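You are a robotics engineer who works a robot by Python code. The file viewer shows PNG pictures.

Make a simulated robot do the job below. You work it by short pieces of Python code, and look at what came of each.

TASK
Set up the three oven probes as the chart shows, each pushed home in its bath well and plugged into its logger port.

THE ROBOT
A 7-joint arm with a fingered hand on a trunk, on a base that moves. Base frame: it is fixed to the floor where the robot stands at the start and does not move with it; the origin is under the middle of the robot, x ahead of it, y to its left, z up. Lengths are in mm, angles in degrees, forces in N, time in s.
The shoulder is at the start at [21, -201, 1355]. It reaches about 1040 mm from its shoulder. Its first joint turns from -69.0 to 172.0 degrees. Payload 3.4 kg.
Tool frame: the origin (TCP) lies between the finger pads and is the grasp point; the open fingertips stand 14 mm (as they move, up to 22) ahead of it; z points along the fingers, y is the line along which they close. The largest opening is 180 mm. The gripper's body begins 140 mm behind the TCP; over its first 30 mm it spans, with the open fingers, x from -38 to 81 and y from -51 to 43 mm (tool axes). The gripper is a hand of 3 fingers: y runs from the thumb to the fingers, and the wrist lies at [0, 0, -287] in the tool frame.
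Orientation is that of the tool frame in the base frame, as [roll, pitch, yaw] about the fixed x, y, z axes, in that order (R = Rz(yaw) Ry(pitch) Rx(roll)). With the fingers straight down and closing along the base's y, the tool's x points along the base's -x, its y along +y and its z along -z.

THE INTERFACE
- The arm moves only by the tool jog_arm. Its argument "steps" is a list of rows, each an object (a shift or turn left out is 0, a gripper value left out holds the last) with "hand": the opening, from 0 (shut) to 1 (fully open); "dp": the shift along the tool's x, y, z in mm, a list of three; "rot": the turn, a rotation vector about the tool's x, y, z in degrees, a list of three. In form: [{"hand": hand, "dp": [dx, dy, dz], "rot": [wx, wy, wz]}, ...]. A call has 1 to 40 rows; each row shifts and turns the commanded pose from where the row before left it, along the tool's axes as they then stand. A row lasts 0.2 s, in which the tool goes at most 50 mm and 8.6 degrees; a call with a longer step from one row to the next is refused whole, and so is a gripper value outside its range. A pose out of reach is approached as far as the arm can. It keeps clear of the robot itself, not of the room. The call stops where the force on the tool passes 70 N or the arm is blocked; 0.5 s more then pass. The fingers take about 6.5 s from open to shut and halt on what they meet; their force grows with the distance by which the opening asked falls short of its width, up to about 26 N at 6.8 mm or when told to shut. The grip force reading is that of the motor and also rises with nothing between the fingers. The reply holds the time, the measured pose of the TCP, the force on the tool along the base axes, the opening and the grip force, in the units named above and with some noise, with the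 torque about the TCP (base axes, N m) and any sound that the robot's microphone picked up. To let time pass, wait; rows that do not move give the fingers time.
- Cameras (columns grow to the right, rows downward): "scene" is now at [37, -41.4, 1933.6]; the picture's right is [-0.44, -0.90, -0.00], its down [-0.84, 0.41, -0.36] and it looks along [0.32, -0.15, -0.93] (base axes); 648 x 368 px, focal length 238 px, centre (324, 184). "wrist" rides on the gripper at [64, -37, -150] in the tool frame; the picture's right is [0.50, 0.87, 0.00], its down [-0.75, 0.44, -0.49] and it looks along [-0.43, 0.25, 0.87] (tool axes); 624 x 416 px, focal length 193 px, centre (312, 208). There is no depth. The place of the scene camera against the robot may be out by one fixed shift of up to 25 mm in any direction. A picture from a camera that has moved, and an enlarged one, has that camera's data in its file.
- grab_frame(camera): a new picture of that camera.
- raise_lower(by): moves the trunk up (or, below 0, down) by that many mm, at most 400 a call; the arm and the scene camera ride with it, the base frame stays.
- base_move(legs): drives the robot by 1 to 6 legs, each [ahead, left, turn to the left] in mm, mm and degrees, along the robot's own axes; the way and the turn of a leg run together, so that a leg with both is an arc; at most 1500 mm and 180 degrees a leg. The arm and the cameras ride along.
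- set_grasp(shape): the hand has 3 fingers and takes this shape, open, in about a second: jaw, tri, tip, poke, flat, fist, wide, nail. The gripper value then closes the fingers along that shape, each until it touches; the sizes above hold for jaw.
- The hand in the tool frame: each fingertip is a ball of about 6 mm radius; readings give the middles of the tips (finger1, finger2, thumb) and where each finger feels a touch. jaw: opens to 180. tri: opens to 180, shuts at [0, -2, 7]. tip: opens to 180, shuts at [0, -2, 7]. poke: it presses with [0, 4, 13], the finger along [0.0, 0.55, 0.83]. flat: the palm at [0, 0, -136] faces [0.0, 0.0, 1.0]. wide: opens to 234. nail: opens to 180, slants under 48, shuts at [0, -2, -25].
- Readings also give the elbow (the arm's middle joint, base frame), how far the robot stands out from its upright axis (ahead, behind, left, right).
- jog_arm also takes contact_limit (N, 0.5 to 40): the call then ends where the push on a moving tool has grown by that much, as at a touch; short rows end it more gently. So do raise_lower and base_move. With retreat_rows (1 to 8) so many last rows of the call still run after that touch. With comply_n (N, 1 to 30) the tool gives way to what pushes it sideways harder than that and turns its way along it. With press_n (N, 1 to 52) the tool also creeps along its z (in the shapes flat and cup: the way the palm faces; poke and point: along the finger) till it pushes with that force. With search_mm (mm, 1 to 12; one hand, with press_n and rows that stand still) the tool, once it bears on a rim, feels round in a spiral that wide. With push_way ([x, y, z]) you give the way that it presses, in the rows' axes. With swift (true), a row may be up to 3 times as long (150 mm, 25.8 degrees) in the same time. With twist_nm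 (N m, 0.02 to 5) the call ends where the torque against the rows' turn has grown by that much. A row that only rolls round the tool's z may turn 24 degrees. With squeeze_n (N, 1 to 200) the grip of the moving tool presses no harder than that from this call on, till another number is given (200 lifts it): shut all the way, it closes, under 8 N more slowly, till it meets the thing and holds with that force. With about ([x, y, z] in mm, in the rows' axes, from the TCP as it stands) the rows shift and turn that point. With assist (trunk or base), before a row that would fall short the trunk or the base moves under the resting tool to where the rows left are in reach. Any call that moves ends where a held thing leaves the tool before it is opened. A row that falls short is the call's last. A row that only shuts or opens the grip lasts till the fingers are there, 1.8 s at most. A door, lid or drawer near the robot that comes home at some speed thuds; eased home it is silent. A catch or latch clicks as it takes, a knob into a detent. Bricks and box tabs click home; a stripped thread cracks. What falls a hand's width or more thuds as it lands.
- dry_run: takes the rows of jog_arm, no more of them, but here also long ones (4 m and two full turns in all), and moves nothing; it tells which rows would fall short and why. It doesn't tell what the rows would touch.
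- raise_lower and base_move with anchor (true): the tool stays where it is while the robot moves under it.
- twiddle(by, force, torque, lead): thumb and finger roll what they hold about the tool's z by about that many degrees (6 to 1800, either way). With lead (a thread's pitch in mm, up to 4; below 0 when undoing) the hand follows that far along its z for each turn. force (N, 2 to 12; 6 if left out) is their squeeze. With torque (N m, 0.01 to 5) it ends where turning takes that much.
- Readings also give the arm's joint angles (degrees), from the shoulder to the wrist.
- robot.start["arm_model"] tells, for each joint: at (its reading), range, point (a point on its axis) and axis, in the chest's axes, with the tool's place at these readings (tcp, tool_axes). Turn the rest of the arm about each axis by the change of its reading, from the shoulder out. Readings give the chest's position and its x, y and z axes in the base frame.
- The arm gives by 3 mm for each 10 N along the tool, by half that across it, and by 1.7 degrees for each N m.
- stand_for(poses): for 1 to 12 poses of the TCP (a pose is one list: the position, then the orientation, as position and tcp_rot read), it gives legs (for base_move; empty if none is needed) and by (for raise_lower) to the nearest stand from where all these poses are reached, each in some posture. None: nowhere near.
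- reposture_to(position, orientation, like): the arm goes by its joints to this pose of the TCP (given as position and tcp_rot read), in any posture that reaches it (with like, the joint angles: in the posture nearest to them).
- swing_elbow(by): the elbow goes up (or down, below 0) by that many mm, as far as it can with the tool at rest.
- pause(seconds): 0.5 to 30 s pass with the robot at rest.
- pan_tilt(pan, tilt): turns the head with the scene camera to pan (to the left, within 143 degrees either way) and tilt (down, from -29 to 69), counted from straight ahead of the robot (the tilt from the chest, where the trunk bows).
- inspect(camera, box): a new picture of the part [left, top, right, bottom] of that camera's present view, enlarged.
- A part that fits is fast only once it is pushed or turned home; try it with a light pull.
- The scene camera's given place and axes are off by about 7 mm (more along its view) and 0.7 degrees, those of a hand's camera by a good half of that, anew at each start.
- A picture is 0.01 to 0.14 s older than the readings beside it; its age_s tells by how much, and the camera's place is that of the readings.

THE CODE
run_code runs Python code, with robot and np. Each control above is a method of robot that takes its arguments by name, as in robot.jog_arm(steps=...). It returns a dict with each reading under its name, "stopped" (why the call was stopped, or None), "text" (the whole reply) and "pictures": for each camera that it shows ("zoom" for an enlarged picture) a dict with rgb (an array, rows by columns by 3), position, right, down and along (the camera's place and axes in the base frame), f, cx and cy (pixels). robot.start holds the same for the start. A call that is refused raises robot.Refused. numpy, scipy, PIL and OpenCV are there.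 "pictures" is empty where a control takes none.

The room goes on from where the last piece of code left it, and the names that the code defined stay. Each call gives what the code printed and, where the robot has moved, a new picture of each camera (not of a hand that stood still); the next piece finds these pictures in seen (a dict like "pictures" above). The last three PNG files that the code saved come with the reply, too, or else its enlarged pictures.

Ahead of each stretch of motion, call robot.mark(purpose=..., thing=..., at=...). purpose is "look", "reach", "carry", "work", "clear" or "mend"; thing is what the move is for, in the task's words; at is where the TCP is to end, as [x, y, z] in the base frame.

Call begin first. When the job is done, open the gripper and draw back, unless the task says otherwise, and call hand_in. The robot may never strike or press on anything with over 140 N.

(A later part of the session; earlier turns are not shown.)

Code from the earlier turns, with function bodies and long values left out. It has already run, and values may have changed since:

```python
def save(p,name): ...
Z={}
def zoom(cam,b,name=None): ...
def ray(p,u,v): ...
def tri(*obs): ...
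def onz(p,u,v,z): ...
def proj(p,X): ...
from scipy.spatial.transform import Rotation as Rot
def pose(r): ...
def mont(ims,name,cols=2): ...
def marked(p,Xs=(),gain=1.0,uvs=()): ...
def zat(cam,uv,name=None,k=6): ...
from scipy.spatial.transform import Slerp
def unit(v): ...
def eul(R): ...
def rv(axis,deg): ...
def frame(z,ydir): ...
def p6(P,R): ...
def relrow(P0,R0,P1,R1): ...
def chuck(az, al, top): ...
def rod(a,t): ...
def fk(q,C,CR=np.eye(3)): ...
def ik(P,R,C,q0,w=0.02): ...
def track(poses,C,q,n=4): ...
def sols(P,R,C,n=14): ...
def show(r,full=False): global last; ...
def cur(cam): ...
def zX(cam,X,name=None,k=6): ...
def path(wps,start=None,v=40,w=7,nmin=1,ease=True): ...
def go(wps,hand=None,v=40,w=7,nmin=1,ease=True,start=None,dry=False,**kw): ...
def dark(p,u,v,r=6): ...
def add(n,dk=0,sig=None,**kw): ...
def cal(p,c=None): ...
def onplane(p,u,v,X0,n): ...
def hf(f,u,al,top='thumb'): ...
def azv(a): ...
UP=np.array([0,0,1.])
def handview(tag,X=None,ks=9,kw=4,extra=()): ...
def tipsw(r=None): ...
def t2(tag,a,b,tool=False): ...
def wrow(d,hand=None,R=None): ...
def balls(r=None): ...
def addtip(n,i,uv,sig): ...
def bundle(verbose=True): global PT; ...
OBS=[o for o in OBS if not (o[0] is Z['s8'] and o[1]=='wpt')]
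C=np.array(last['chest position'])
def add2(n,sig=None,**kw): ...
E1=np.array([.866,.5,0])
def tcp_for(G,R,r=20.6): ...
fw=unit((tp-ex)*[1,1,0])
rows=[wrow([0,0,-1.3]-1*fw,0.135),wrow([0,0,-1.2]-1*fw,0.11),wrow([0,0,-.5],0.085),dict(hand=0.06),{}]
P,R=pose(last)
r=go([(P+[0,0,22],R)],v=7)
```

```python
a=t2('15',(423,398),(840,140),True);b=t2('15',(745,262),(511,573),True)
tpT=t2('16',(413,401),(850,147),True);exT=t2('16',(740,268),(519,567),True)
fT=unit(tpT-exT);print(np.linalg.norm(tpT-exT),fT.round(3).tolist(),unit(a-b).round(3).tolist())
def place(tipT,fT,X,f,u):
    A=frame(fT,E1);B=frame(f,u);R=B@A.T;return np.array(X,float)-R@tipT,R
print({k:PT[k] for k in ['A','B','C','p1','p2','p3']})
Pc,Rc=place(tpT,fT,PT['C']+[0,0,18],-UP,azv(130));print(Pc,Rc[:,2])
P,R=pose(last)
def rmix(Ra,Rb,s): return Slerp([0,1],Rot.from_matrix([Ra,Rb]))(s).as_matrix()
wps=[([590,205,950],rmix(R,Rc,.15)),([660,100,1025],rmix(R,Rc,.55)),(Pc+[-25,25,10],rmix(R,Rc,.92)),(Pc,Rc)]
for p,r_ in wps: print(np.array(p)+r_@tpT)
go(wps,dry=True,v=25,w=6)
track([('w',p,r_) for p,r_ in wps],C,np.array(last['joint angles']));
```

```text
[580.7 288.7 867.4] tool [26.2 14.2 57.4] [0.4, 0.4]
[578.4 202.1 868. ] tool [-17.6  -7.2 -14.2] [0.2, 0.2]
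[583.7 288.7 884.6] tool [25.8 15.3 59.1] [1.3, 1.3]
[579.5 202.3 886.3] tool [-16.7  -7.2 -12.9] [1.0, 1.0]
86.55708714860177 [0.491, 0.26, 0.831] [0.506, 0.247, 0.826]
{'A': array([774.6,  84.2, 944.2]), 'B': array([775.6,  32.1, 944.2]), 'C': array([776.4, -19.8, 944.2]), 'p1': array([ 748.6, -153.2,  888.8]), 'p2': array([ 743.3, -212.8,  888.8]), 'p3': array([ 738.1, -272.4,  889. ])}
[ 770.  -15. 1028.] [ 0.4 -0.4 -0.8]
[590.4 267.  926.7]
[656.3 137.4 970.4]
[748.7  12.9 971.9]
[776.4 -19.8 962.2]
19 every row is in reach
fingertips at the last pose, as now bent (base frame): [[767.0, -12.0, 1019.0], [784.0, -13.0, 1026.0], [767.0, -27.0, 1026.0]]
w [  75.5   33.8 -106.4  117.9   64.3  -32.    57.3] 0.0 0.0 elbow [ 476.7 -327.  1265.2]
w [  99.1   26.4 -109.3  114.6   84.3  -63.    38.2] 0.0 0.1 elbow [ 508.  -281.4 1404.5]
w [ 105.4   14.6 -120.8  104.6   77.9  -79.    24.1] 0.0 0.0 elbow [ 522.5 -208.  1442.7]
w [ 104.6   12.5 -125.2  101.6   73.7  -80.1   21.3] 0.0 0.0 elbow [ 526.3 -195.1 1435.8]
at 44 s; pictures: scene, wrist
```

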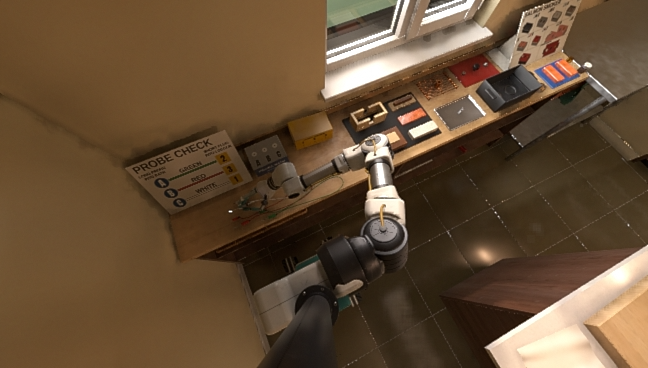

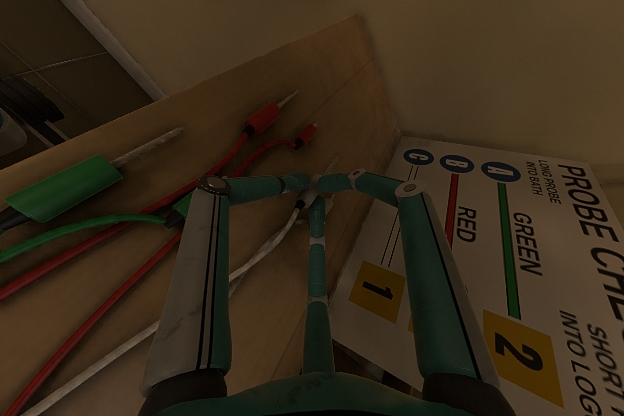

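```python
robot.mark(purpose='carry',thing='white probe',at=[float(x) for x in Pc])
wps[1]=([660,100,1032],wps[1][1])
r=go(wps,v=25,w=6)
P,R=pose(last)
handview('17',X=P+R@(tpT-25*fT),ks=9,kw=3.5,extra=[P+R@tpT,P+R@exT,PT['C']])
```

```text
t 48.4 stop None | P [770.7, -12.9, 1028.1] [-162.9, 29.5, 164.6] F [0.0, -0.5, -0.2] T [0.0, 0.0, 0.02] w 15.7 gf 3.6 
 tips [[6.9, 4.4, 6.7], [-10.9, 7.7, 7.2], [-1.0, -12.4, 5.9]] q [105.8, 11.3, -125.8, 101.6, 74.7, -80.0, 22.1] elbow [523.5, -191.9, 1438.3]
  {'touch': [[2.9, 2.3, 8.4], [-8.9, 3.8, 6.9], [-1.9, -7.5, 6.3]], "joints allow a turn about the tool's z of": [170.0, -190.0]}
at 48 s; pictures: scene, wrist, m1.png, m2.png
```

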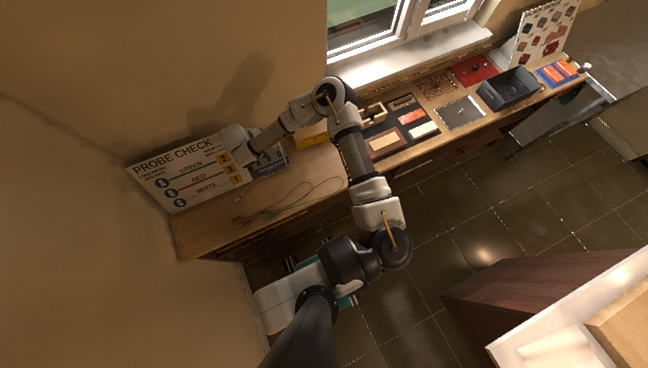

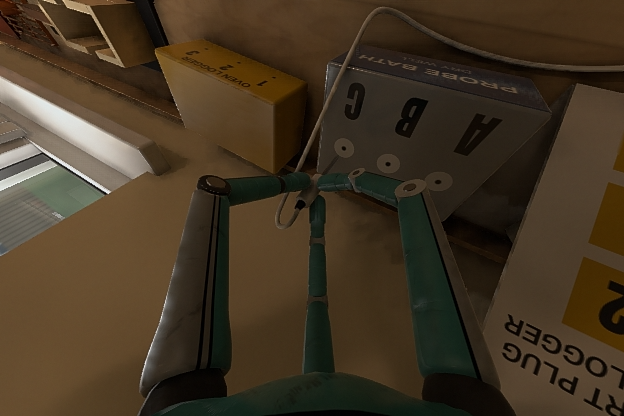

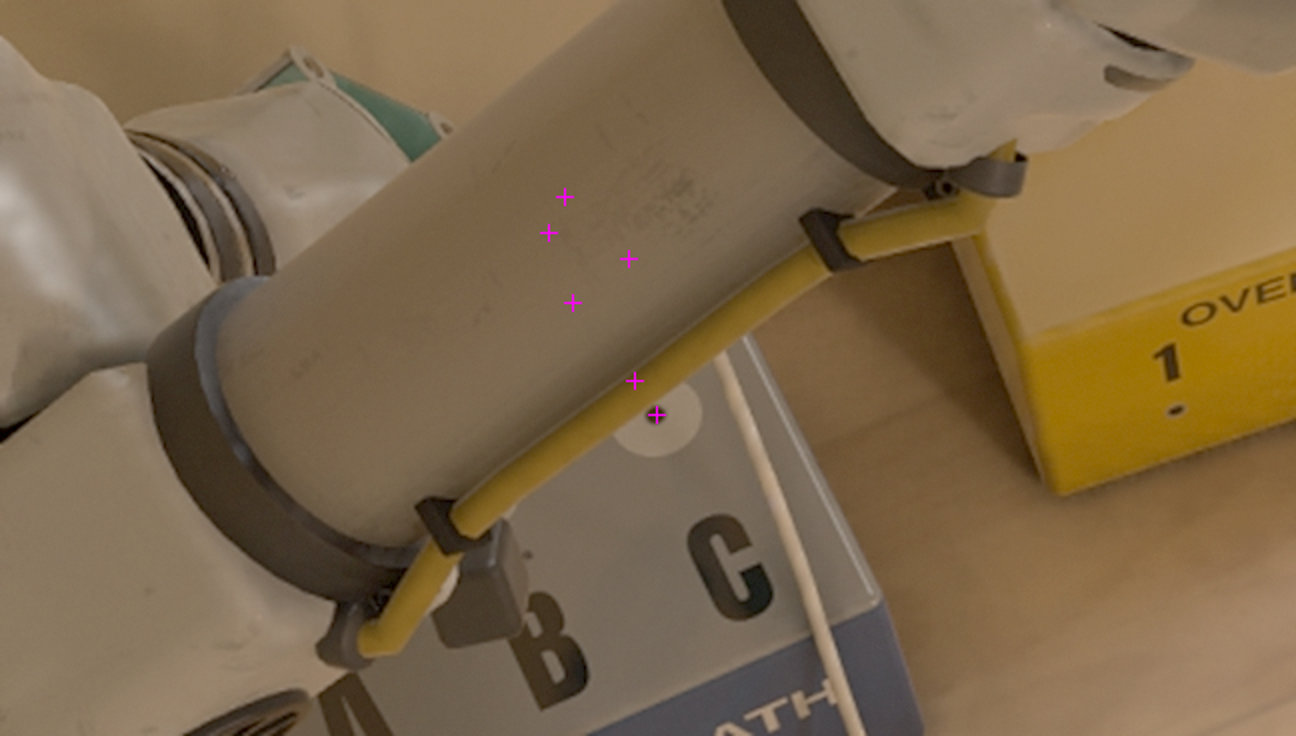

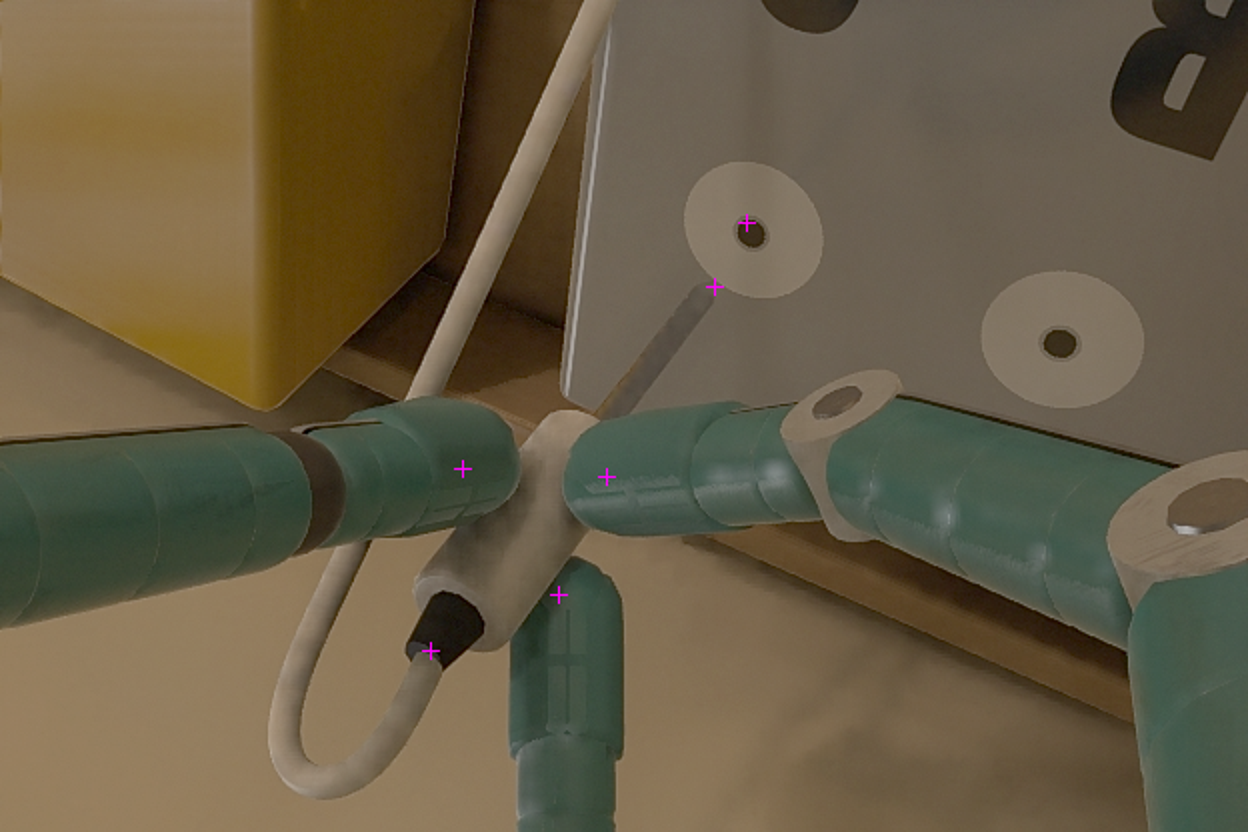

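```python
def addholes(tag,cam,names,k=6,rmm=4.5):
    ims=[]
    for n in names:
        p=zX(cam,PT[n],tag+n,k);q=cal(p);uv=proj(q,PT[n]);d=(PT[n]-q['position'])@q['along']
        add(tag+n,int(max(5,rmm*p['f']/d)),**{n:uv});print(n,uv,OBS[-1][2])
        u,v=OBS[-1][2];ims.append(marked(q,[],1.6,[OBS[-1][2]]).crop((int(u)-100,int(v)-100,int(u)+100,int(v)+100)))
    mont(ims,'holes.png',len(ims))
addholes('w17','wrist',['A','B','C','p1','p2','p3'])
bundle(False);print({k:PT[k] for k in ['A','B','C','p1','p2','p3']})
def tray(tag,uv):
    P,R=pose(Z['w'+tag]['read']);o,d=ray(cal(Z['w'+tag]),uv[0]/2,uv[1]/2);return R.T@(o-P),R.T@d
def snap(tag,uv,X):
    o,d=tray(tag,uv);return o+d*((X-o)@d)
a=t2('15',(423,398),(840,140),True);b=t2('15',(745,262),(511,573),True)
a2=t2('16',(413,401),(850,147),True);b2=t2('16',(740,268),(519,567),True)
tpT=snap('17',(711,281),(a+a2)/2);exT=snap('17',(423,657),(b+b2)/2);fT=unit(tpT-exT)
P,R=pose(last);print(tpT,exT,np.linalg.norm(tpT-exT),'tip-hole',P+R@tpT-PT['C'],(R@fT).round(3).tolist())
```

```text
A [330.5 174.4] [337.1 187.7]
B [330.2 175.7] [336.1 186.8]
C [331.1 177.2] [335.3 186.6]
p1 [333.  183.9] [334.1 187.2]
p2 [334.7 185.1] [335.2 187.9]
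p3 [336.2 186.3] [336.5 188.4]
cal [-2.52, 6.14, -1.48, -0.04, -0.24, -0.35, 13.73, 8.08, -7.42, -0.11, -0.18, -0.21] sd [0.4 0.4 0.6 0.1 0.1 0.1 4.9 4.1 1.8 0.2 0.2 0.1] rms 0.5835780474861101
[('s1bath', 'A', [-1.2, 0.0]), ('s8', 'gt', [1.2, -0.6])]
{'A': array([775.5,  86. , 944.6]), 'B': array([776.7,  33.6, 944.2]), 'C': array([777.4, -18.7, 944.4]), 'p1': array([ 749.1, -152.7,  889.6]), 'p2': array([ 743.9, -212.6,  889.6]), 'p3': array([ 738.6, -272.2,  889.7])}
[580.6 289.  867.3] tool [26.3 14.1 57.8] [0.4, 0.4]
[578.5 202.5 867.6] tool [-17.7  -7.2 -13.7] [0.1, 0.1]
[583.5 289.1 884.4] tool [25.9 15.2 59.4] [1.4, 1.4]
[579.5 202.6 885.9] tool [-16.8  -7.2 -12.4] [0.9, 0.9]
[26.6 14.  58.8] [-17.5  -7.9 -13. ] 87.10809588258967 tip-hole [-1.4  0.2 18.1] [-0.016, 0.002, -1.0]
at 48 s; pictures: holes.png
```

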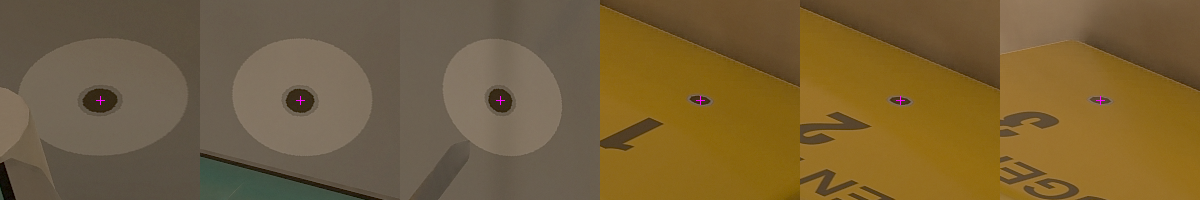

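```python
Pc,Rc=place(tpT,fT,PT['C']+[0,0,3.5],-UP,azv(130))
robot.mark(purpose='carry',thing='white probe',at=[float(x) for x in Pc])
r=go([(Pc,Rc)],v=8)
def tipview(tag,X,ks=20,kw=8):
    P,R=pose(last);a=[zX('scene',X,'s'+tag,ks),zX('wrist',X,'w'+tag,kw)]
    mont([marked(cal(p),[P+R@tpT],gain=1.7) for p in a],'m1.png')
    print('tip pred',[proj(cal(p),P+R@tpT) for p in a],'hole pred',[proj(cal(p),X) for p in a],'tip-hole',P+R@tpT-X)
tipview('18',PT['C'])
```

```text
t 49.8 stop None | P [771.0, -14.4, 1012.9] [-162.6, 30.3, 165.8] F [-0.5, 0.1, 0.0] T [0.02, 0.0, 0.03] w 14.5 gf 1.7 
 tips [[6.9, 4.4, 6.7], [-10.9, 7.7, 7.2], [-0.2, -13.3, 7.1]] q [104.4, 11.2, -127.0, 102.0, 71.9, -79.2, 23.3] elbow [527.9, -188.0, 1431.1]
  {'touch': [[2.7, 1.9, 8.8], [-9.4, 3.9, 6.7], [-1.4, -7.8, 7.4]], "joints allow a turn about the tool's z of": [180.0, -190.0]}
tip pred [array([301.4, 143.7]), array([318.6, 171.9])] hole pred [array([297.9, 150.4]), array([338. , 166.4])] tip-hole [-0.2 -1.7  3. ]
at 50 s; pictures: scene, wrist, m1.png
```

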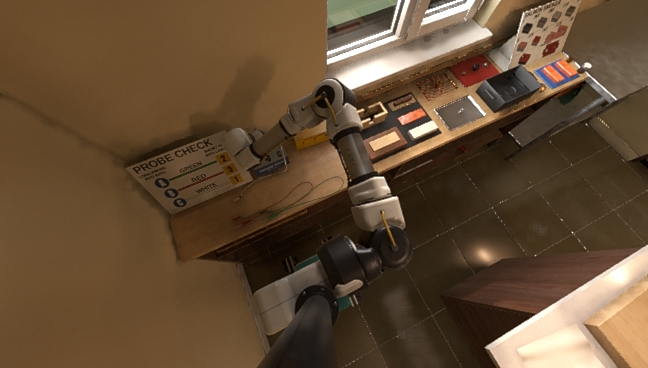

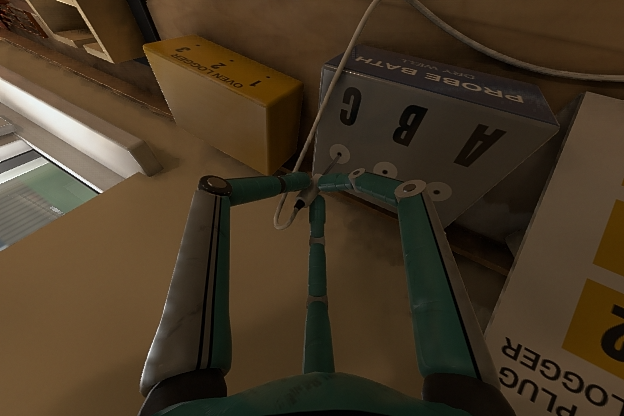

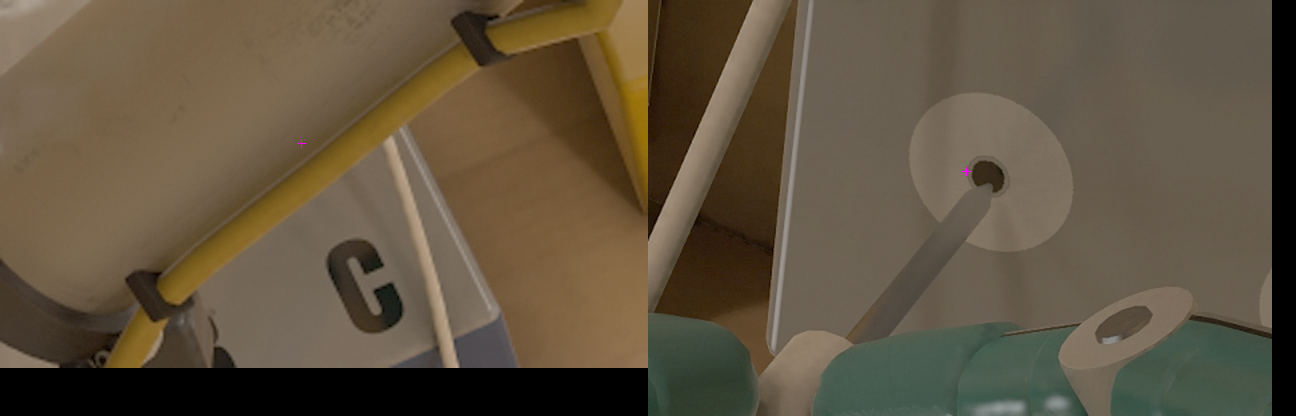

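```python
r=robot.jog_arm(steps=[dict(hand=0.05),{}],squeeze_n=4);show(r)
handview('19',X=pose(last)[0]+pose(last)[1]@(tpT-35*fT),ks=9,kw=4.5,extra=[PT['C']])
```

```text
t 50.5 stop None | P [771.0, -14.8, 1012.8] [-162.6, 30.3, 165.8] F [1.0, -0.5, 0.1] T [0.02, -0.03, 0.03] w 13.9 gf 3.1 
 tips [[6.9, 4.4, 6.7], [-10.9, 7.7, 7.2], [-0.5, -11.5, 6.9]] q [104.4, 11.3, -127.0, 102.0, 71.9, -79.2, 23.3] elbow [525.5, -190.8, 1429.9]
  {'mean force': [0.1, -0.17, -0.16], 'touch': [[2.8, 1.7, 9.1], [-9.4, 4.2, 7.0], [-2.4, -7.8, 6.9]], "joints allow a turn about the tool's z of": [180.0, -190.0]}
at 51 s; pictures: scene, wrist, m1.png, m2.png
```

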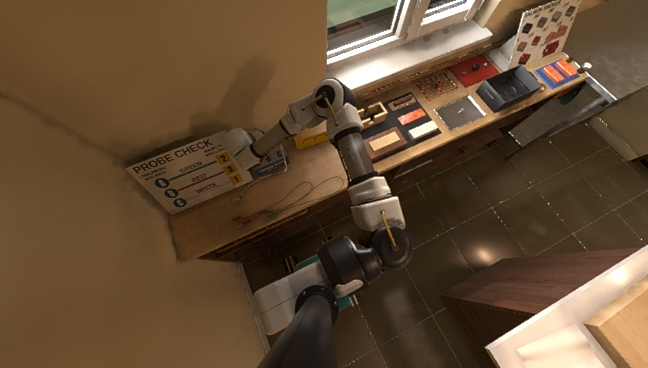

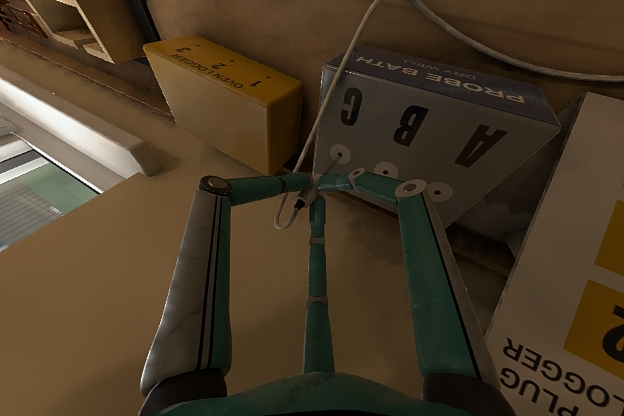

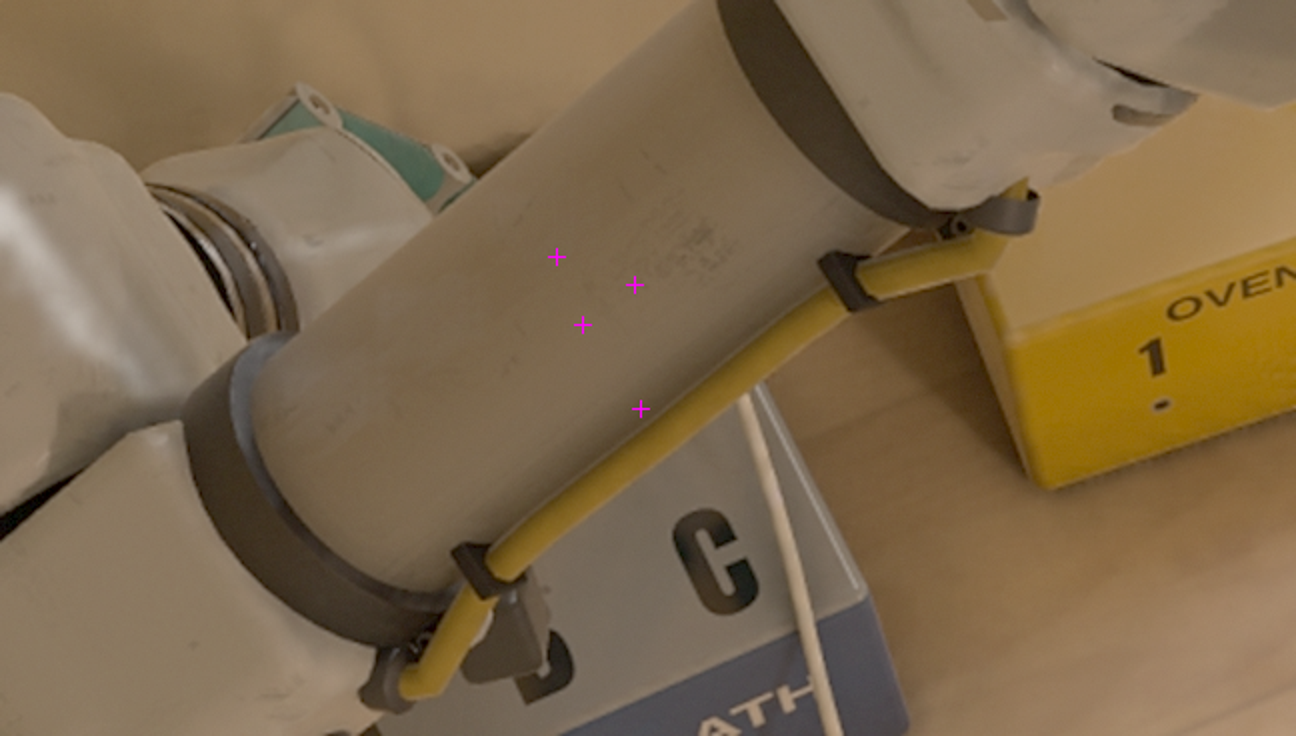

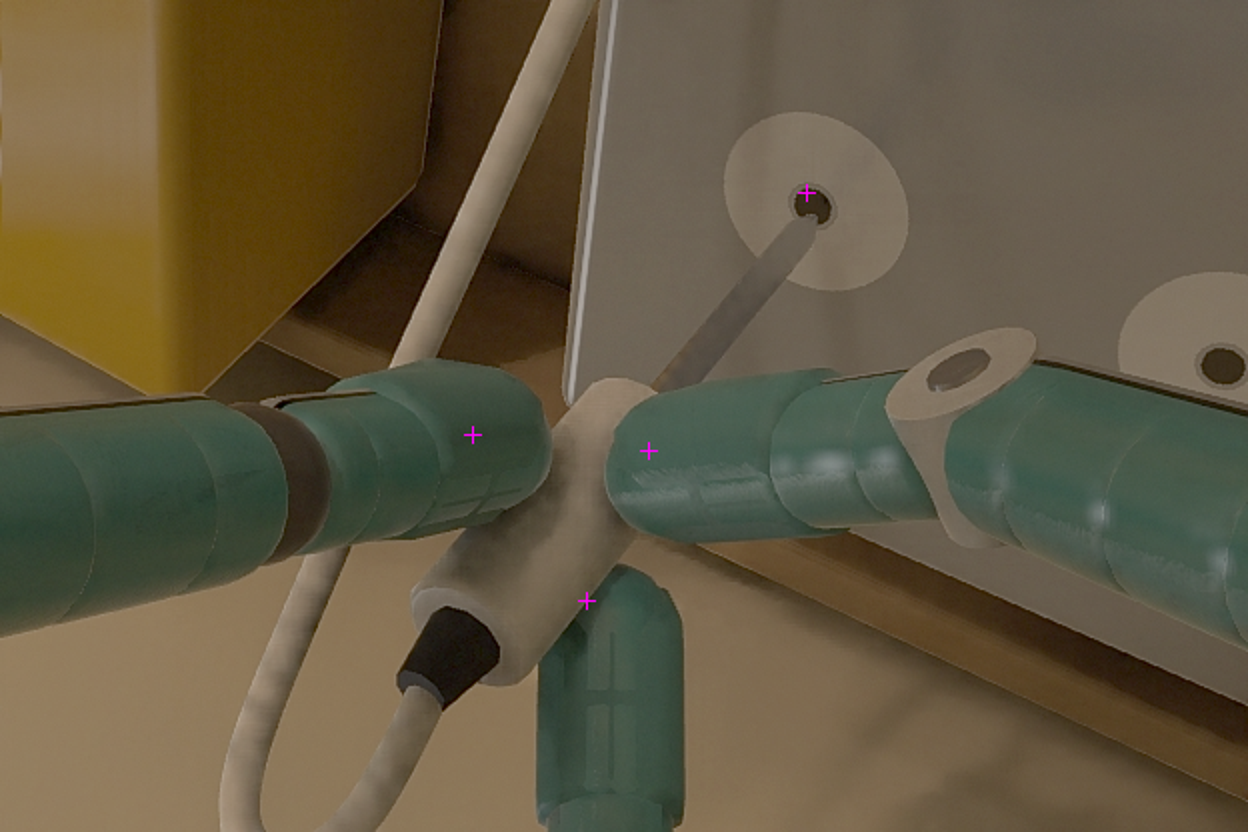

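```python
def onsphere(tag,uv,c,rad):
    o,d=tray(tag,uv);b=(c-o)@d;return o+d*(b+np.sqrt(max(0,b*b-((c-o)@(c-o)-rad*rad))))
GT=exT+23*fT
tpT=onsphere('19',(814,217),GT,64);fT=unit(tpT-GT);exT=tpT-87*fT
P,R=pose(last);H=onz(cal(Z['w19']),812/2,205/2,944.4)
print(tpT,'tip-hole',P+R@tpT-H,H,(R@fT).round(3).tolist(),2*proj(cal(Z['w19']),P+R@exT))
w=Z['w19'];print('cam pos in tool',R.T@(w['position']-P),(R.T@w['along']).round(4).tolist())
w=Z['w17'];P7,R7=pose(w['read']);print('cam pos in tool',R7.T@(w['position']-P7),(R7.T@w['along']).round(4).tolist())
```

```text
[26.8 18.1 57.1] tip-hole [-0.9  1.5  3.1] [778.8 -17.8 944.4] [0.007, 0.063, -0.998] [395.7 669.2]
cam pos in tool [  64.5  -35.3 -151.4] [-0.4263, 0.2471, 0.8701]
cam pos in tool [  65.1  -37.2 -150.8] [-0.4264, 0.2464, 0.8703]
at 51 s; pictures: none, as the robot has not moved
```

```python
print(Z['w18']['position'],Z['w19']['position'])
ws=[p for p in Z.values() if p.get('cam')=='wrist'];ws=list({tuple(p['position']):p for p in ws}.values())
CP=np.mean([pose(p['read'])[1].T@(p['position']-pose(p['read'])[0]) for p in ws],0)
CM=Rot.from_matrix([pose(p['read'])[1].T@np.column_stack([p['right'],p['down'],p['along']]) for p in ws]).mean().as_matrix();print(CP,len(ws))
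def align(a,b): 
    c=np.cross(a,b);return np.eye(3) if np.linalg.norm(c)<1e-6 else rv(c,np.degrees(np.arctan2(np.linalg.norm(c),a@b)))
R2=align(R@fT,-UP)@R
robot.mark(purpose='work',thing='white probe into well C',at=[float(x) for x in H+[0,0,-44]-R2@tpT])
r=go([(H+[0,0,2]-R2@tpT,R2),(H+[0,0,-1]-R2@tpT,R2),(H+[0,0,-9]-R2@tpT,R2)],v=2.5,w=1.5,contact_limit=2.0,ease=False)
handview('20',X=pose(last)[0]+pose(last)[1]@(tpT-35*fT),ks=9,kw=4.5,extra=[PT['C']])
```

```text
[ 644.    29.7 1114. ] [ 644.    29.3 1114.1]
[  64.6  -36.8 -149.8] 20
t 52.5 stop None | P [771.6, -11.0, 1000.8] [-158.5, 30.7, 167.8] F [1.0, 0.2, -1.0] T [-0.01, 0.01, 0.01] w 12.4 gf 2.8 
 tips [[6.9, 4.4, 6.7], [-10.9, 7.7, 7.2], [-0.5, -11.5, 6.9]] q [101.1, 9.2, -125.8, 98.8, 70.9, -83.4, 21.8] elbow [532.3, -174.6, 1410.1]
  {'touch': [[3.1, 2.1, 10.6], [-9.1, 4.4, 7.3], [-1.6, -8.0, 6.6]], "joints allow a turn about the tool's z of": [170.0, -190.0]}
at 52 s; pictures: scene, wrist, m1.png, m2.png
```

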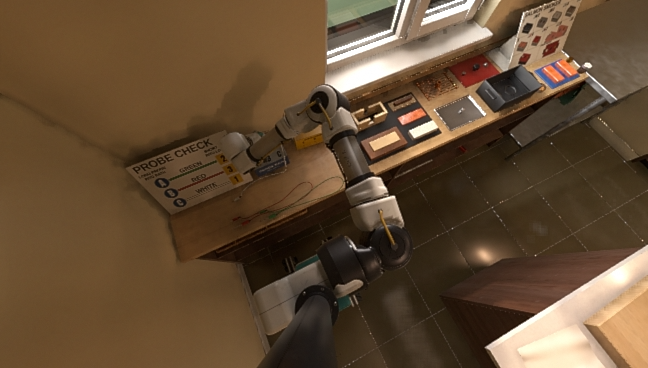

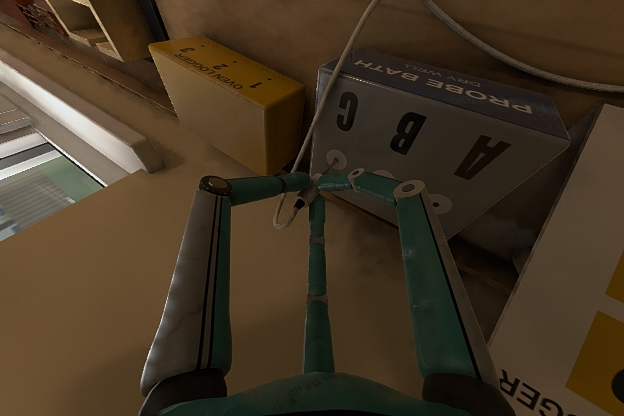

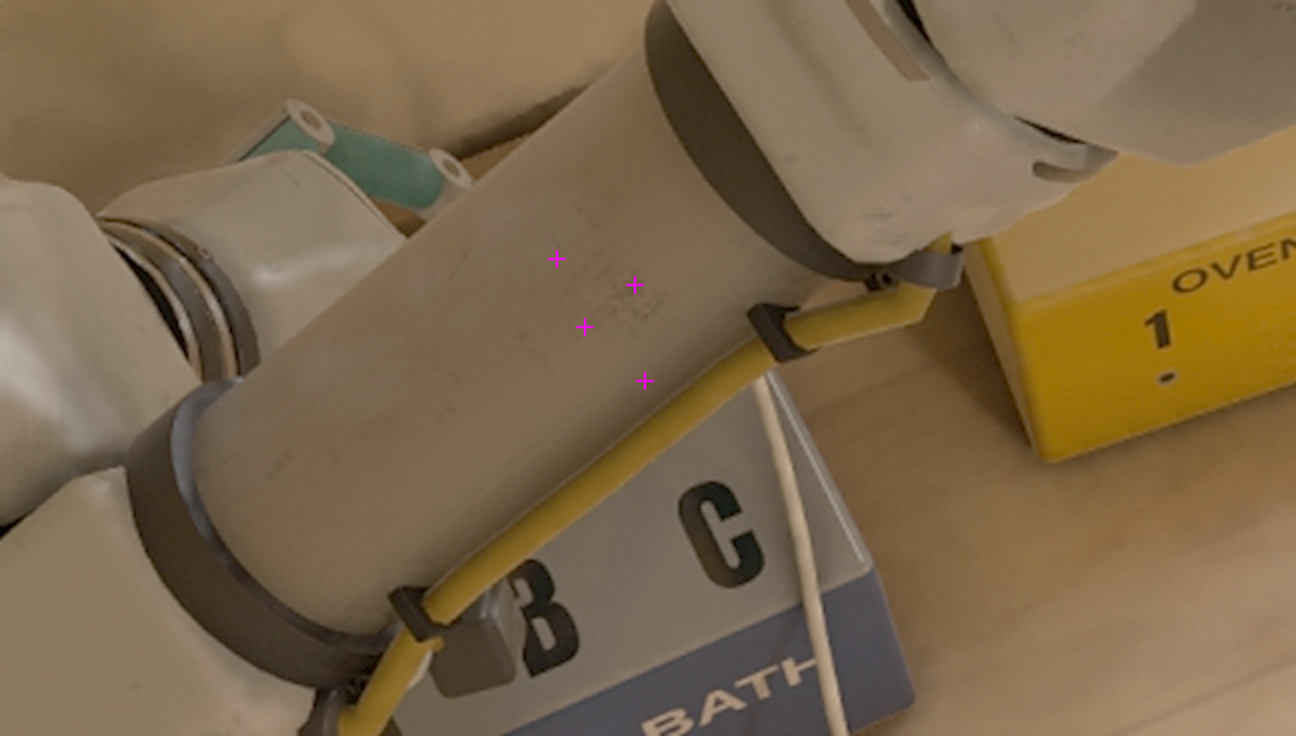

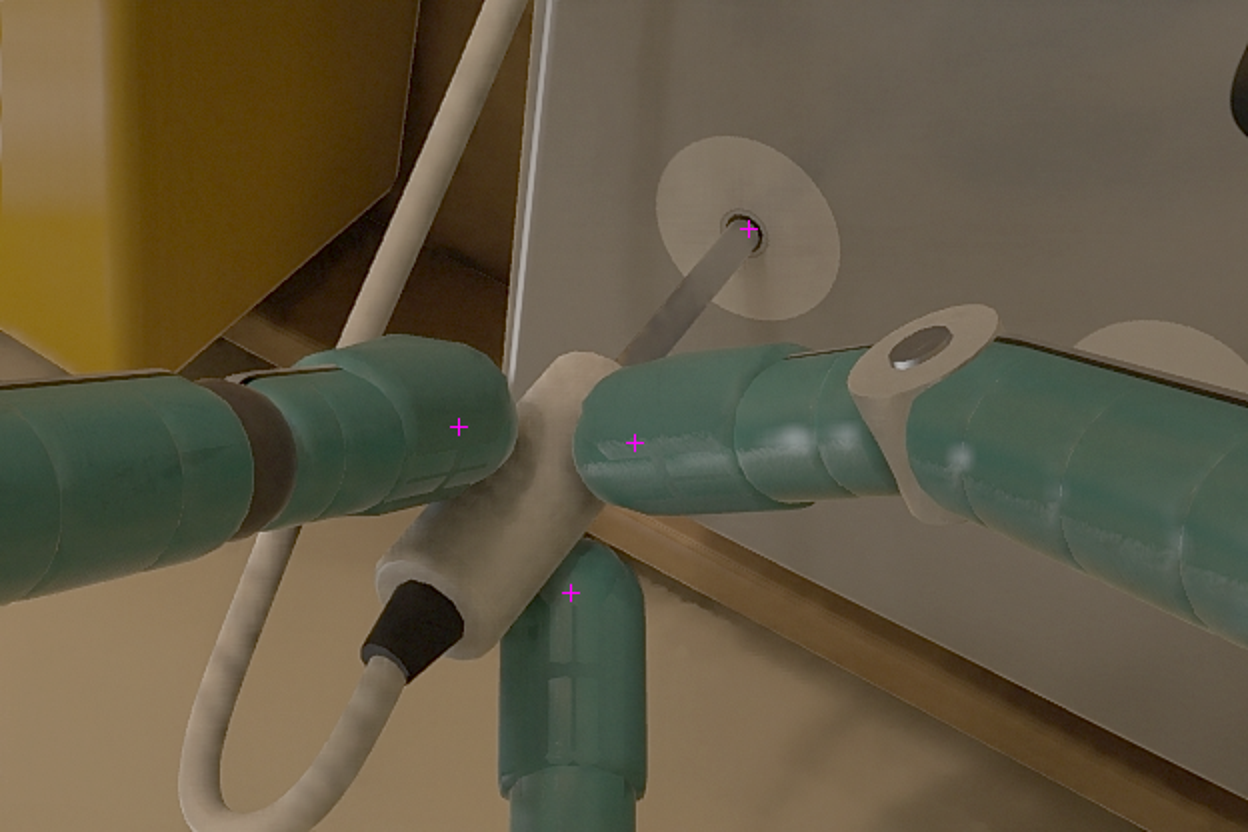

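```python
P,R=pose(last)
r=go([(P+[0,0,-35],R)],v=5,contact_limit=3.0,ease=False)
P,R=pose(last);print('depth',944.4-(P+R@tpT)[2]);print(r['text'].splitlines()[-2:])
handview('21',X=P+R@(tpT-45*fT),ks=9,kw=4.5,extra=[PT['C'],P+R@exT])
```

```text
t 53.7 stop stopped in row 4: the force on the tool changed by as much as was asked; the commanded pose now lies on the row's line, as far along as the tool got | P [770.9, -11.3, 993.2] [-158.6, 30.8, 167.8] F [-1.3, -1.3, -2.1] T [0.04, 0.01, -0.02] w 13.5 gf 3.5 
 tips [[6.9, 4.4, 6.7], [-11.0, 7.6, 7.0], [-1.0, -12.8, 6.8]] q [100.2, 9.1, -125.9, 98.2, 70.2, -83.2, 21.9] elbow [533.1, -174.2, 1404.0]
  {'touch': [[2.8, 1.5, 8.5], [-8.0, 2.3, 7.4], [-2.3, -8.7, 6.9]], "joints allow a turn about the tool's z of": [180.0, -190.0], 'stopped in row 4': "the force on the tool changed by as much as was asked; the commanded pose now lies on the row's line, as far along as the tool got"}
depth 16.279362312229637
['head pan, tilt: [-26.0, 68.8]', "stopped in row 4: the force on the tool changed by as much as was asked; the commanded pose now lies on the row's line, as far along as the tool got"]
at 54 s; pictures: scene, wrist, m1.png, m2.png
```

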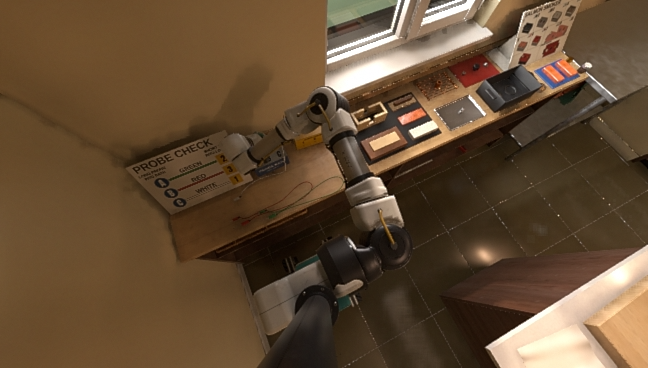

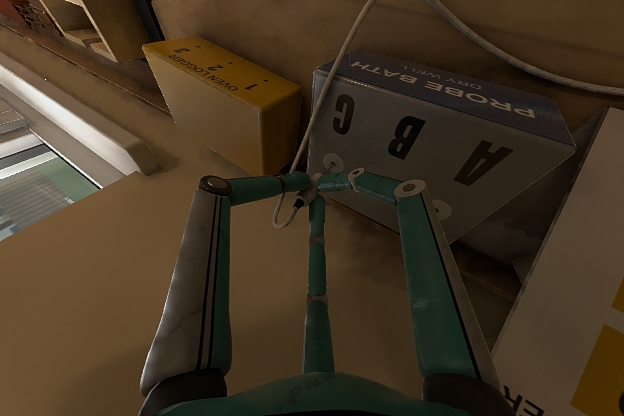

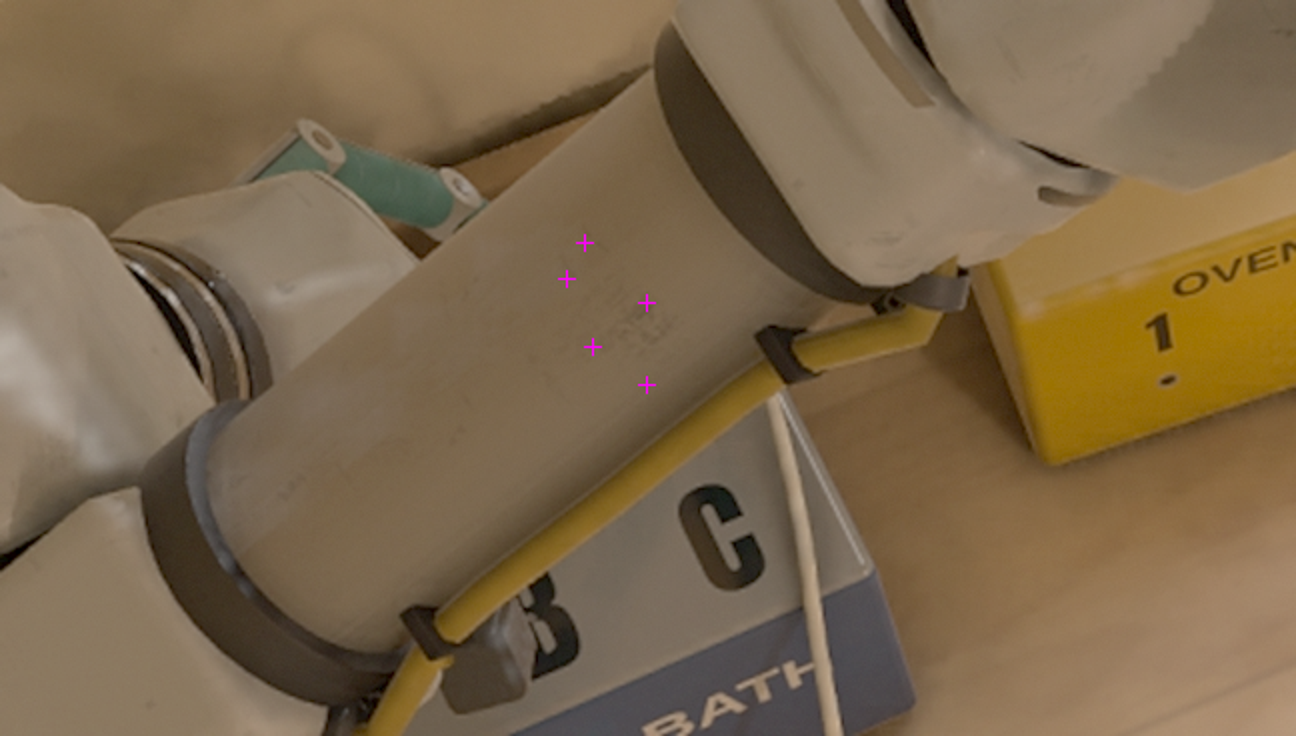

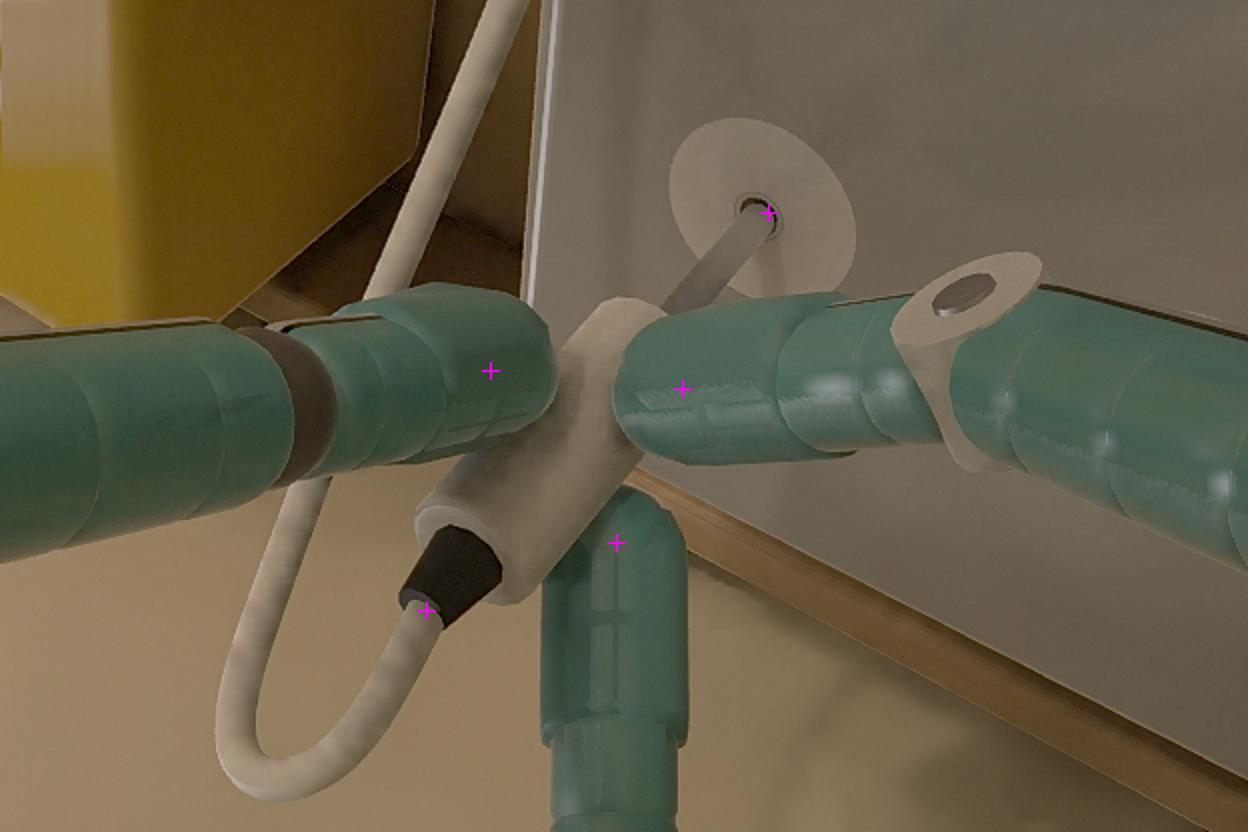

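```python
robot.mark(purpose='work',thing='white probe into well C',at=[774,-15,967])
rows=[dict(hand=0.14),dict(dp=[-2.5,-1.0,0.4]),dict(dp=[-2.5,-1.0,0.4]),dict(hand=0),{},{}]
r=robot.jog_arm(steps=rows,squeeze_n=20);show(r)
P,R=pose(last)
handview('22',X=P+R@(tpT-45*fT),ks=9,kw=4.5,extra=[PT['C']])
```

```text
t 57.4 stop None | P [773.5, -13.5, 995.6] [-158.9, 30.7, 167.7] F [-1.8, 1.4, -0.7] T [0.19, 0.07, 0.01] w 14.9 gf 20.3 
 tips [[10.0, 5.7, 5.3], [-7.5, 5.8, 7.4], [-0.2, -12.0, 5.3]] q [100.4, 9.6, -125.8, 98.1, 70.3, -82.9, 21.2] elbow [531.3, -176.5, 1403.3]
  {'mean force': [-1.59, 0.44, 0.01], 'touch': [[10.2, 5.9, 11.5], [-5.9, 3.0, 6.1], [-0.4, -9.5, 6.6]], "joints allow a turn about the tool's z of": [180.0, -190.0]}
at 57 s; pictures: scene, wrist, m1.png, m2.png
```

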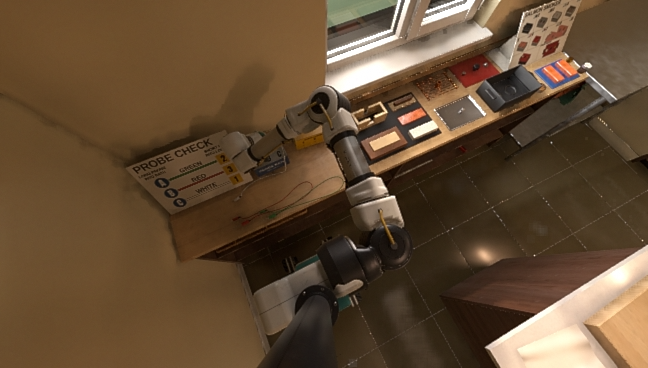

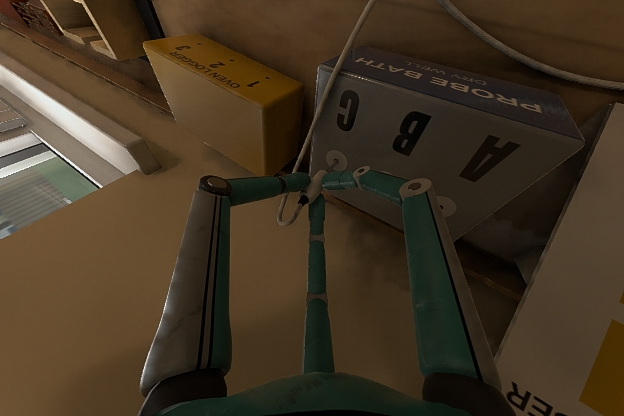

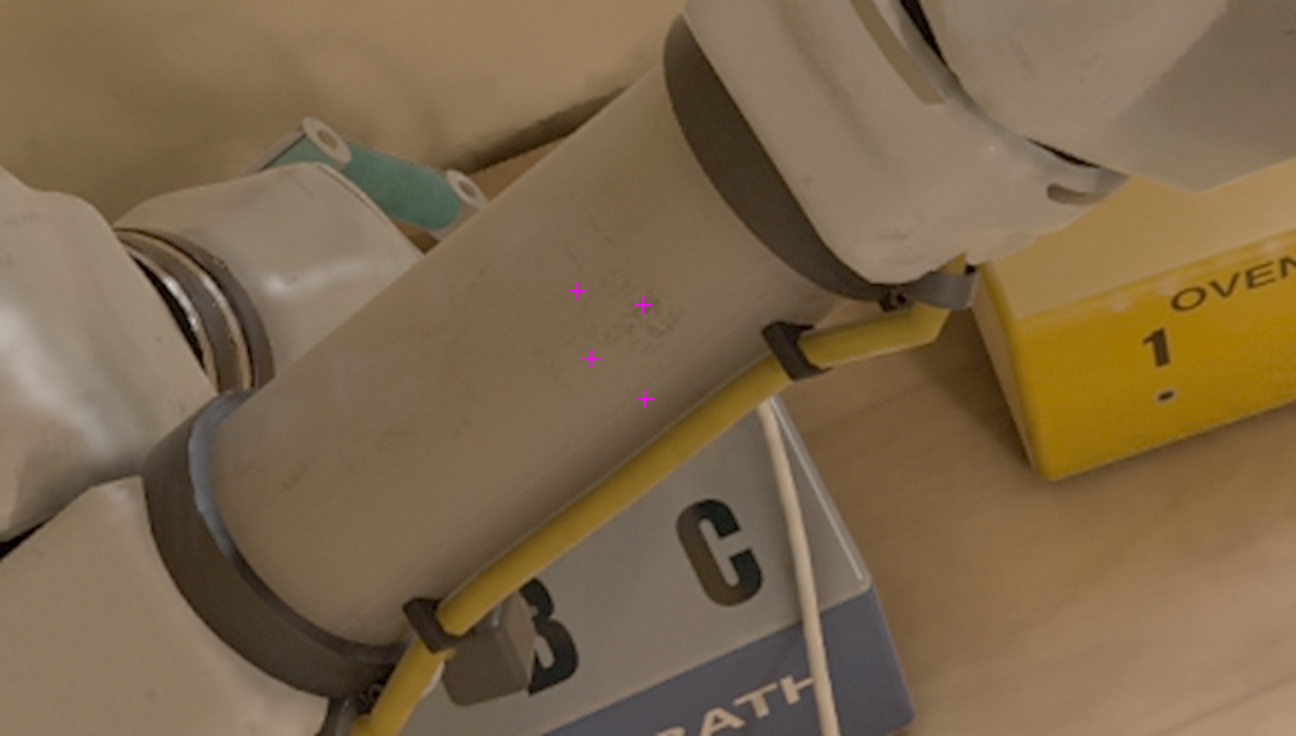

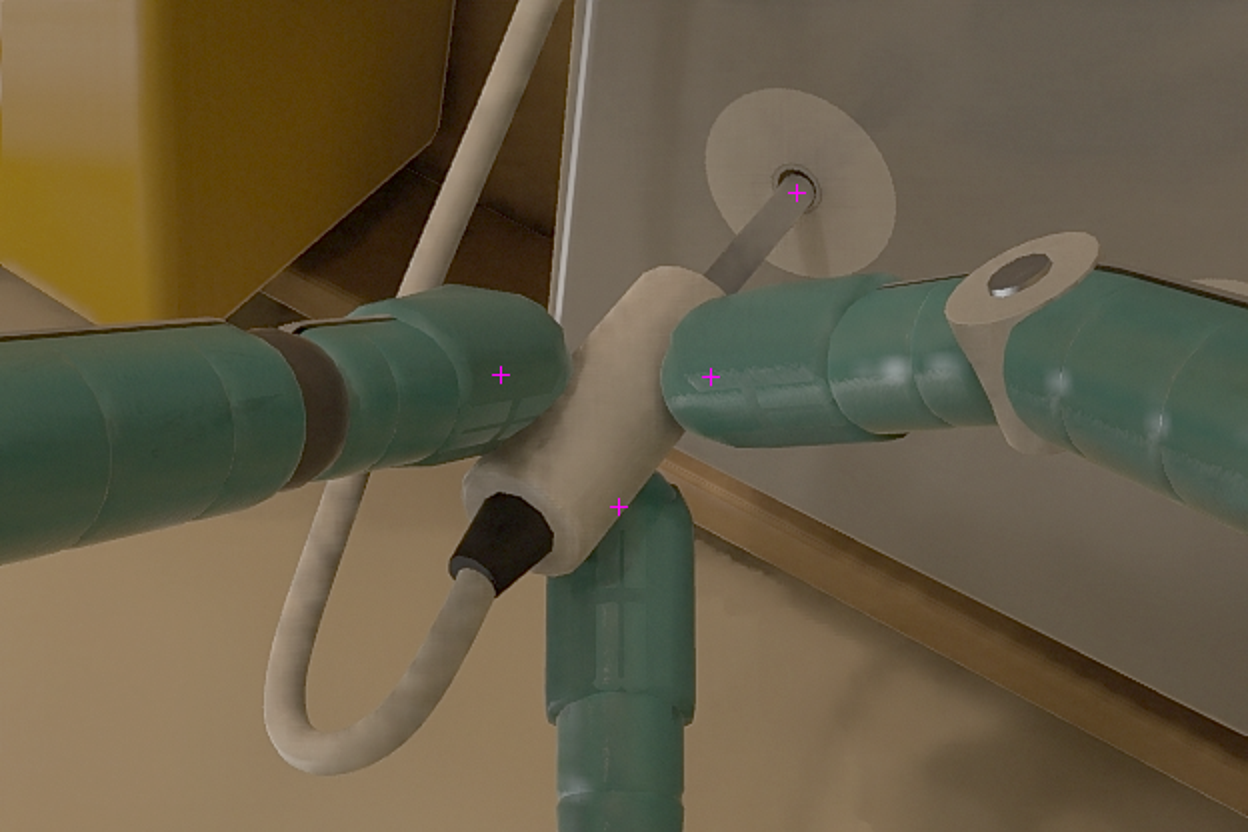

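```python
r=go([(P+[-.4,.3,-32],R)],v=4,contact_limit=16,ease=False)
P,R=pose(last);print(r['text'].splitlines()[-2:])
handview('23',X=P+R@(tpT-50*fT),ks=9,kw=4.5,extra=[PT['C'],PT['C']+[0,0,43]])
```

```text
t 59.8 stop None | P [773.8, -12.8, 968.2] [-158.9, 30.8, 167.5] F [-4.1, 0.6, 7.2] T [0.15, 0.12, -0.02] w 15.2 gf 19.9 
 tips [[10.2, 5.2, 5.0], [-8.8, 4.3, 5.8], [0.2, -12.9, 7.1]] q [97.4, 8.7, -126.8, 95.9, 68.1, -81.9, 22.1] elbow [535.5, -175.0, 1384.6]
  {'touch': [[8.0, 3.6, 11.9], [-7.1, 1.2, 5.6], [-0.5, -9.9, 6.2]], "joints allow a turn about the tool's z of": [220.0, -200.0]}
['chest axes: [[1.0, 0.0001, -0.0053], [0.0, 1.0, 0.0019], [0.0053, -0.0019, 1.0]]', 'head pan, tilt: [-26.0, 68.8]']
at 60 s; pictures: scene, wrist, m1.png, m2.png
```

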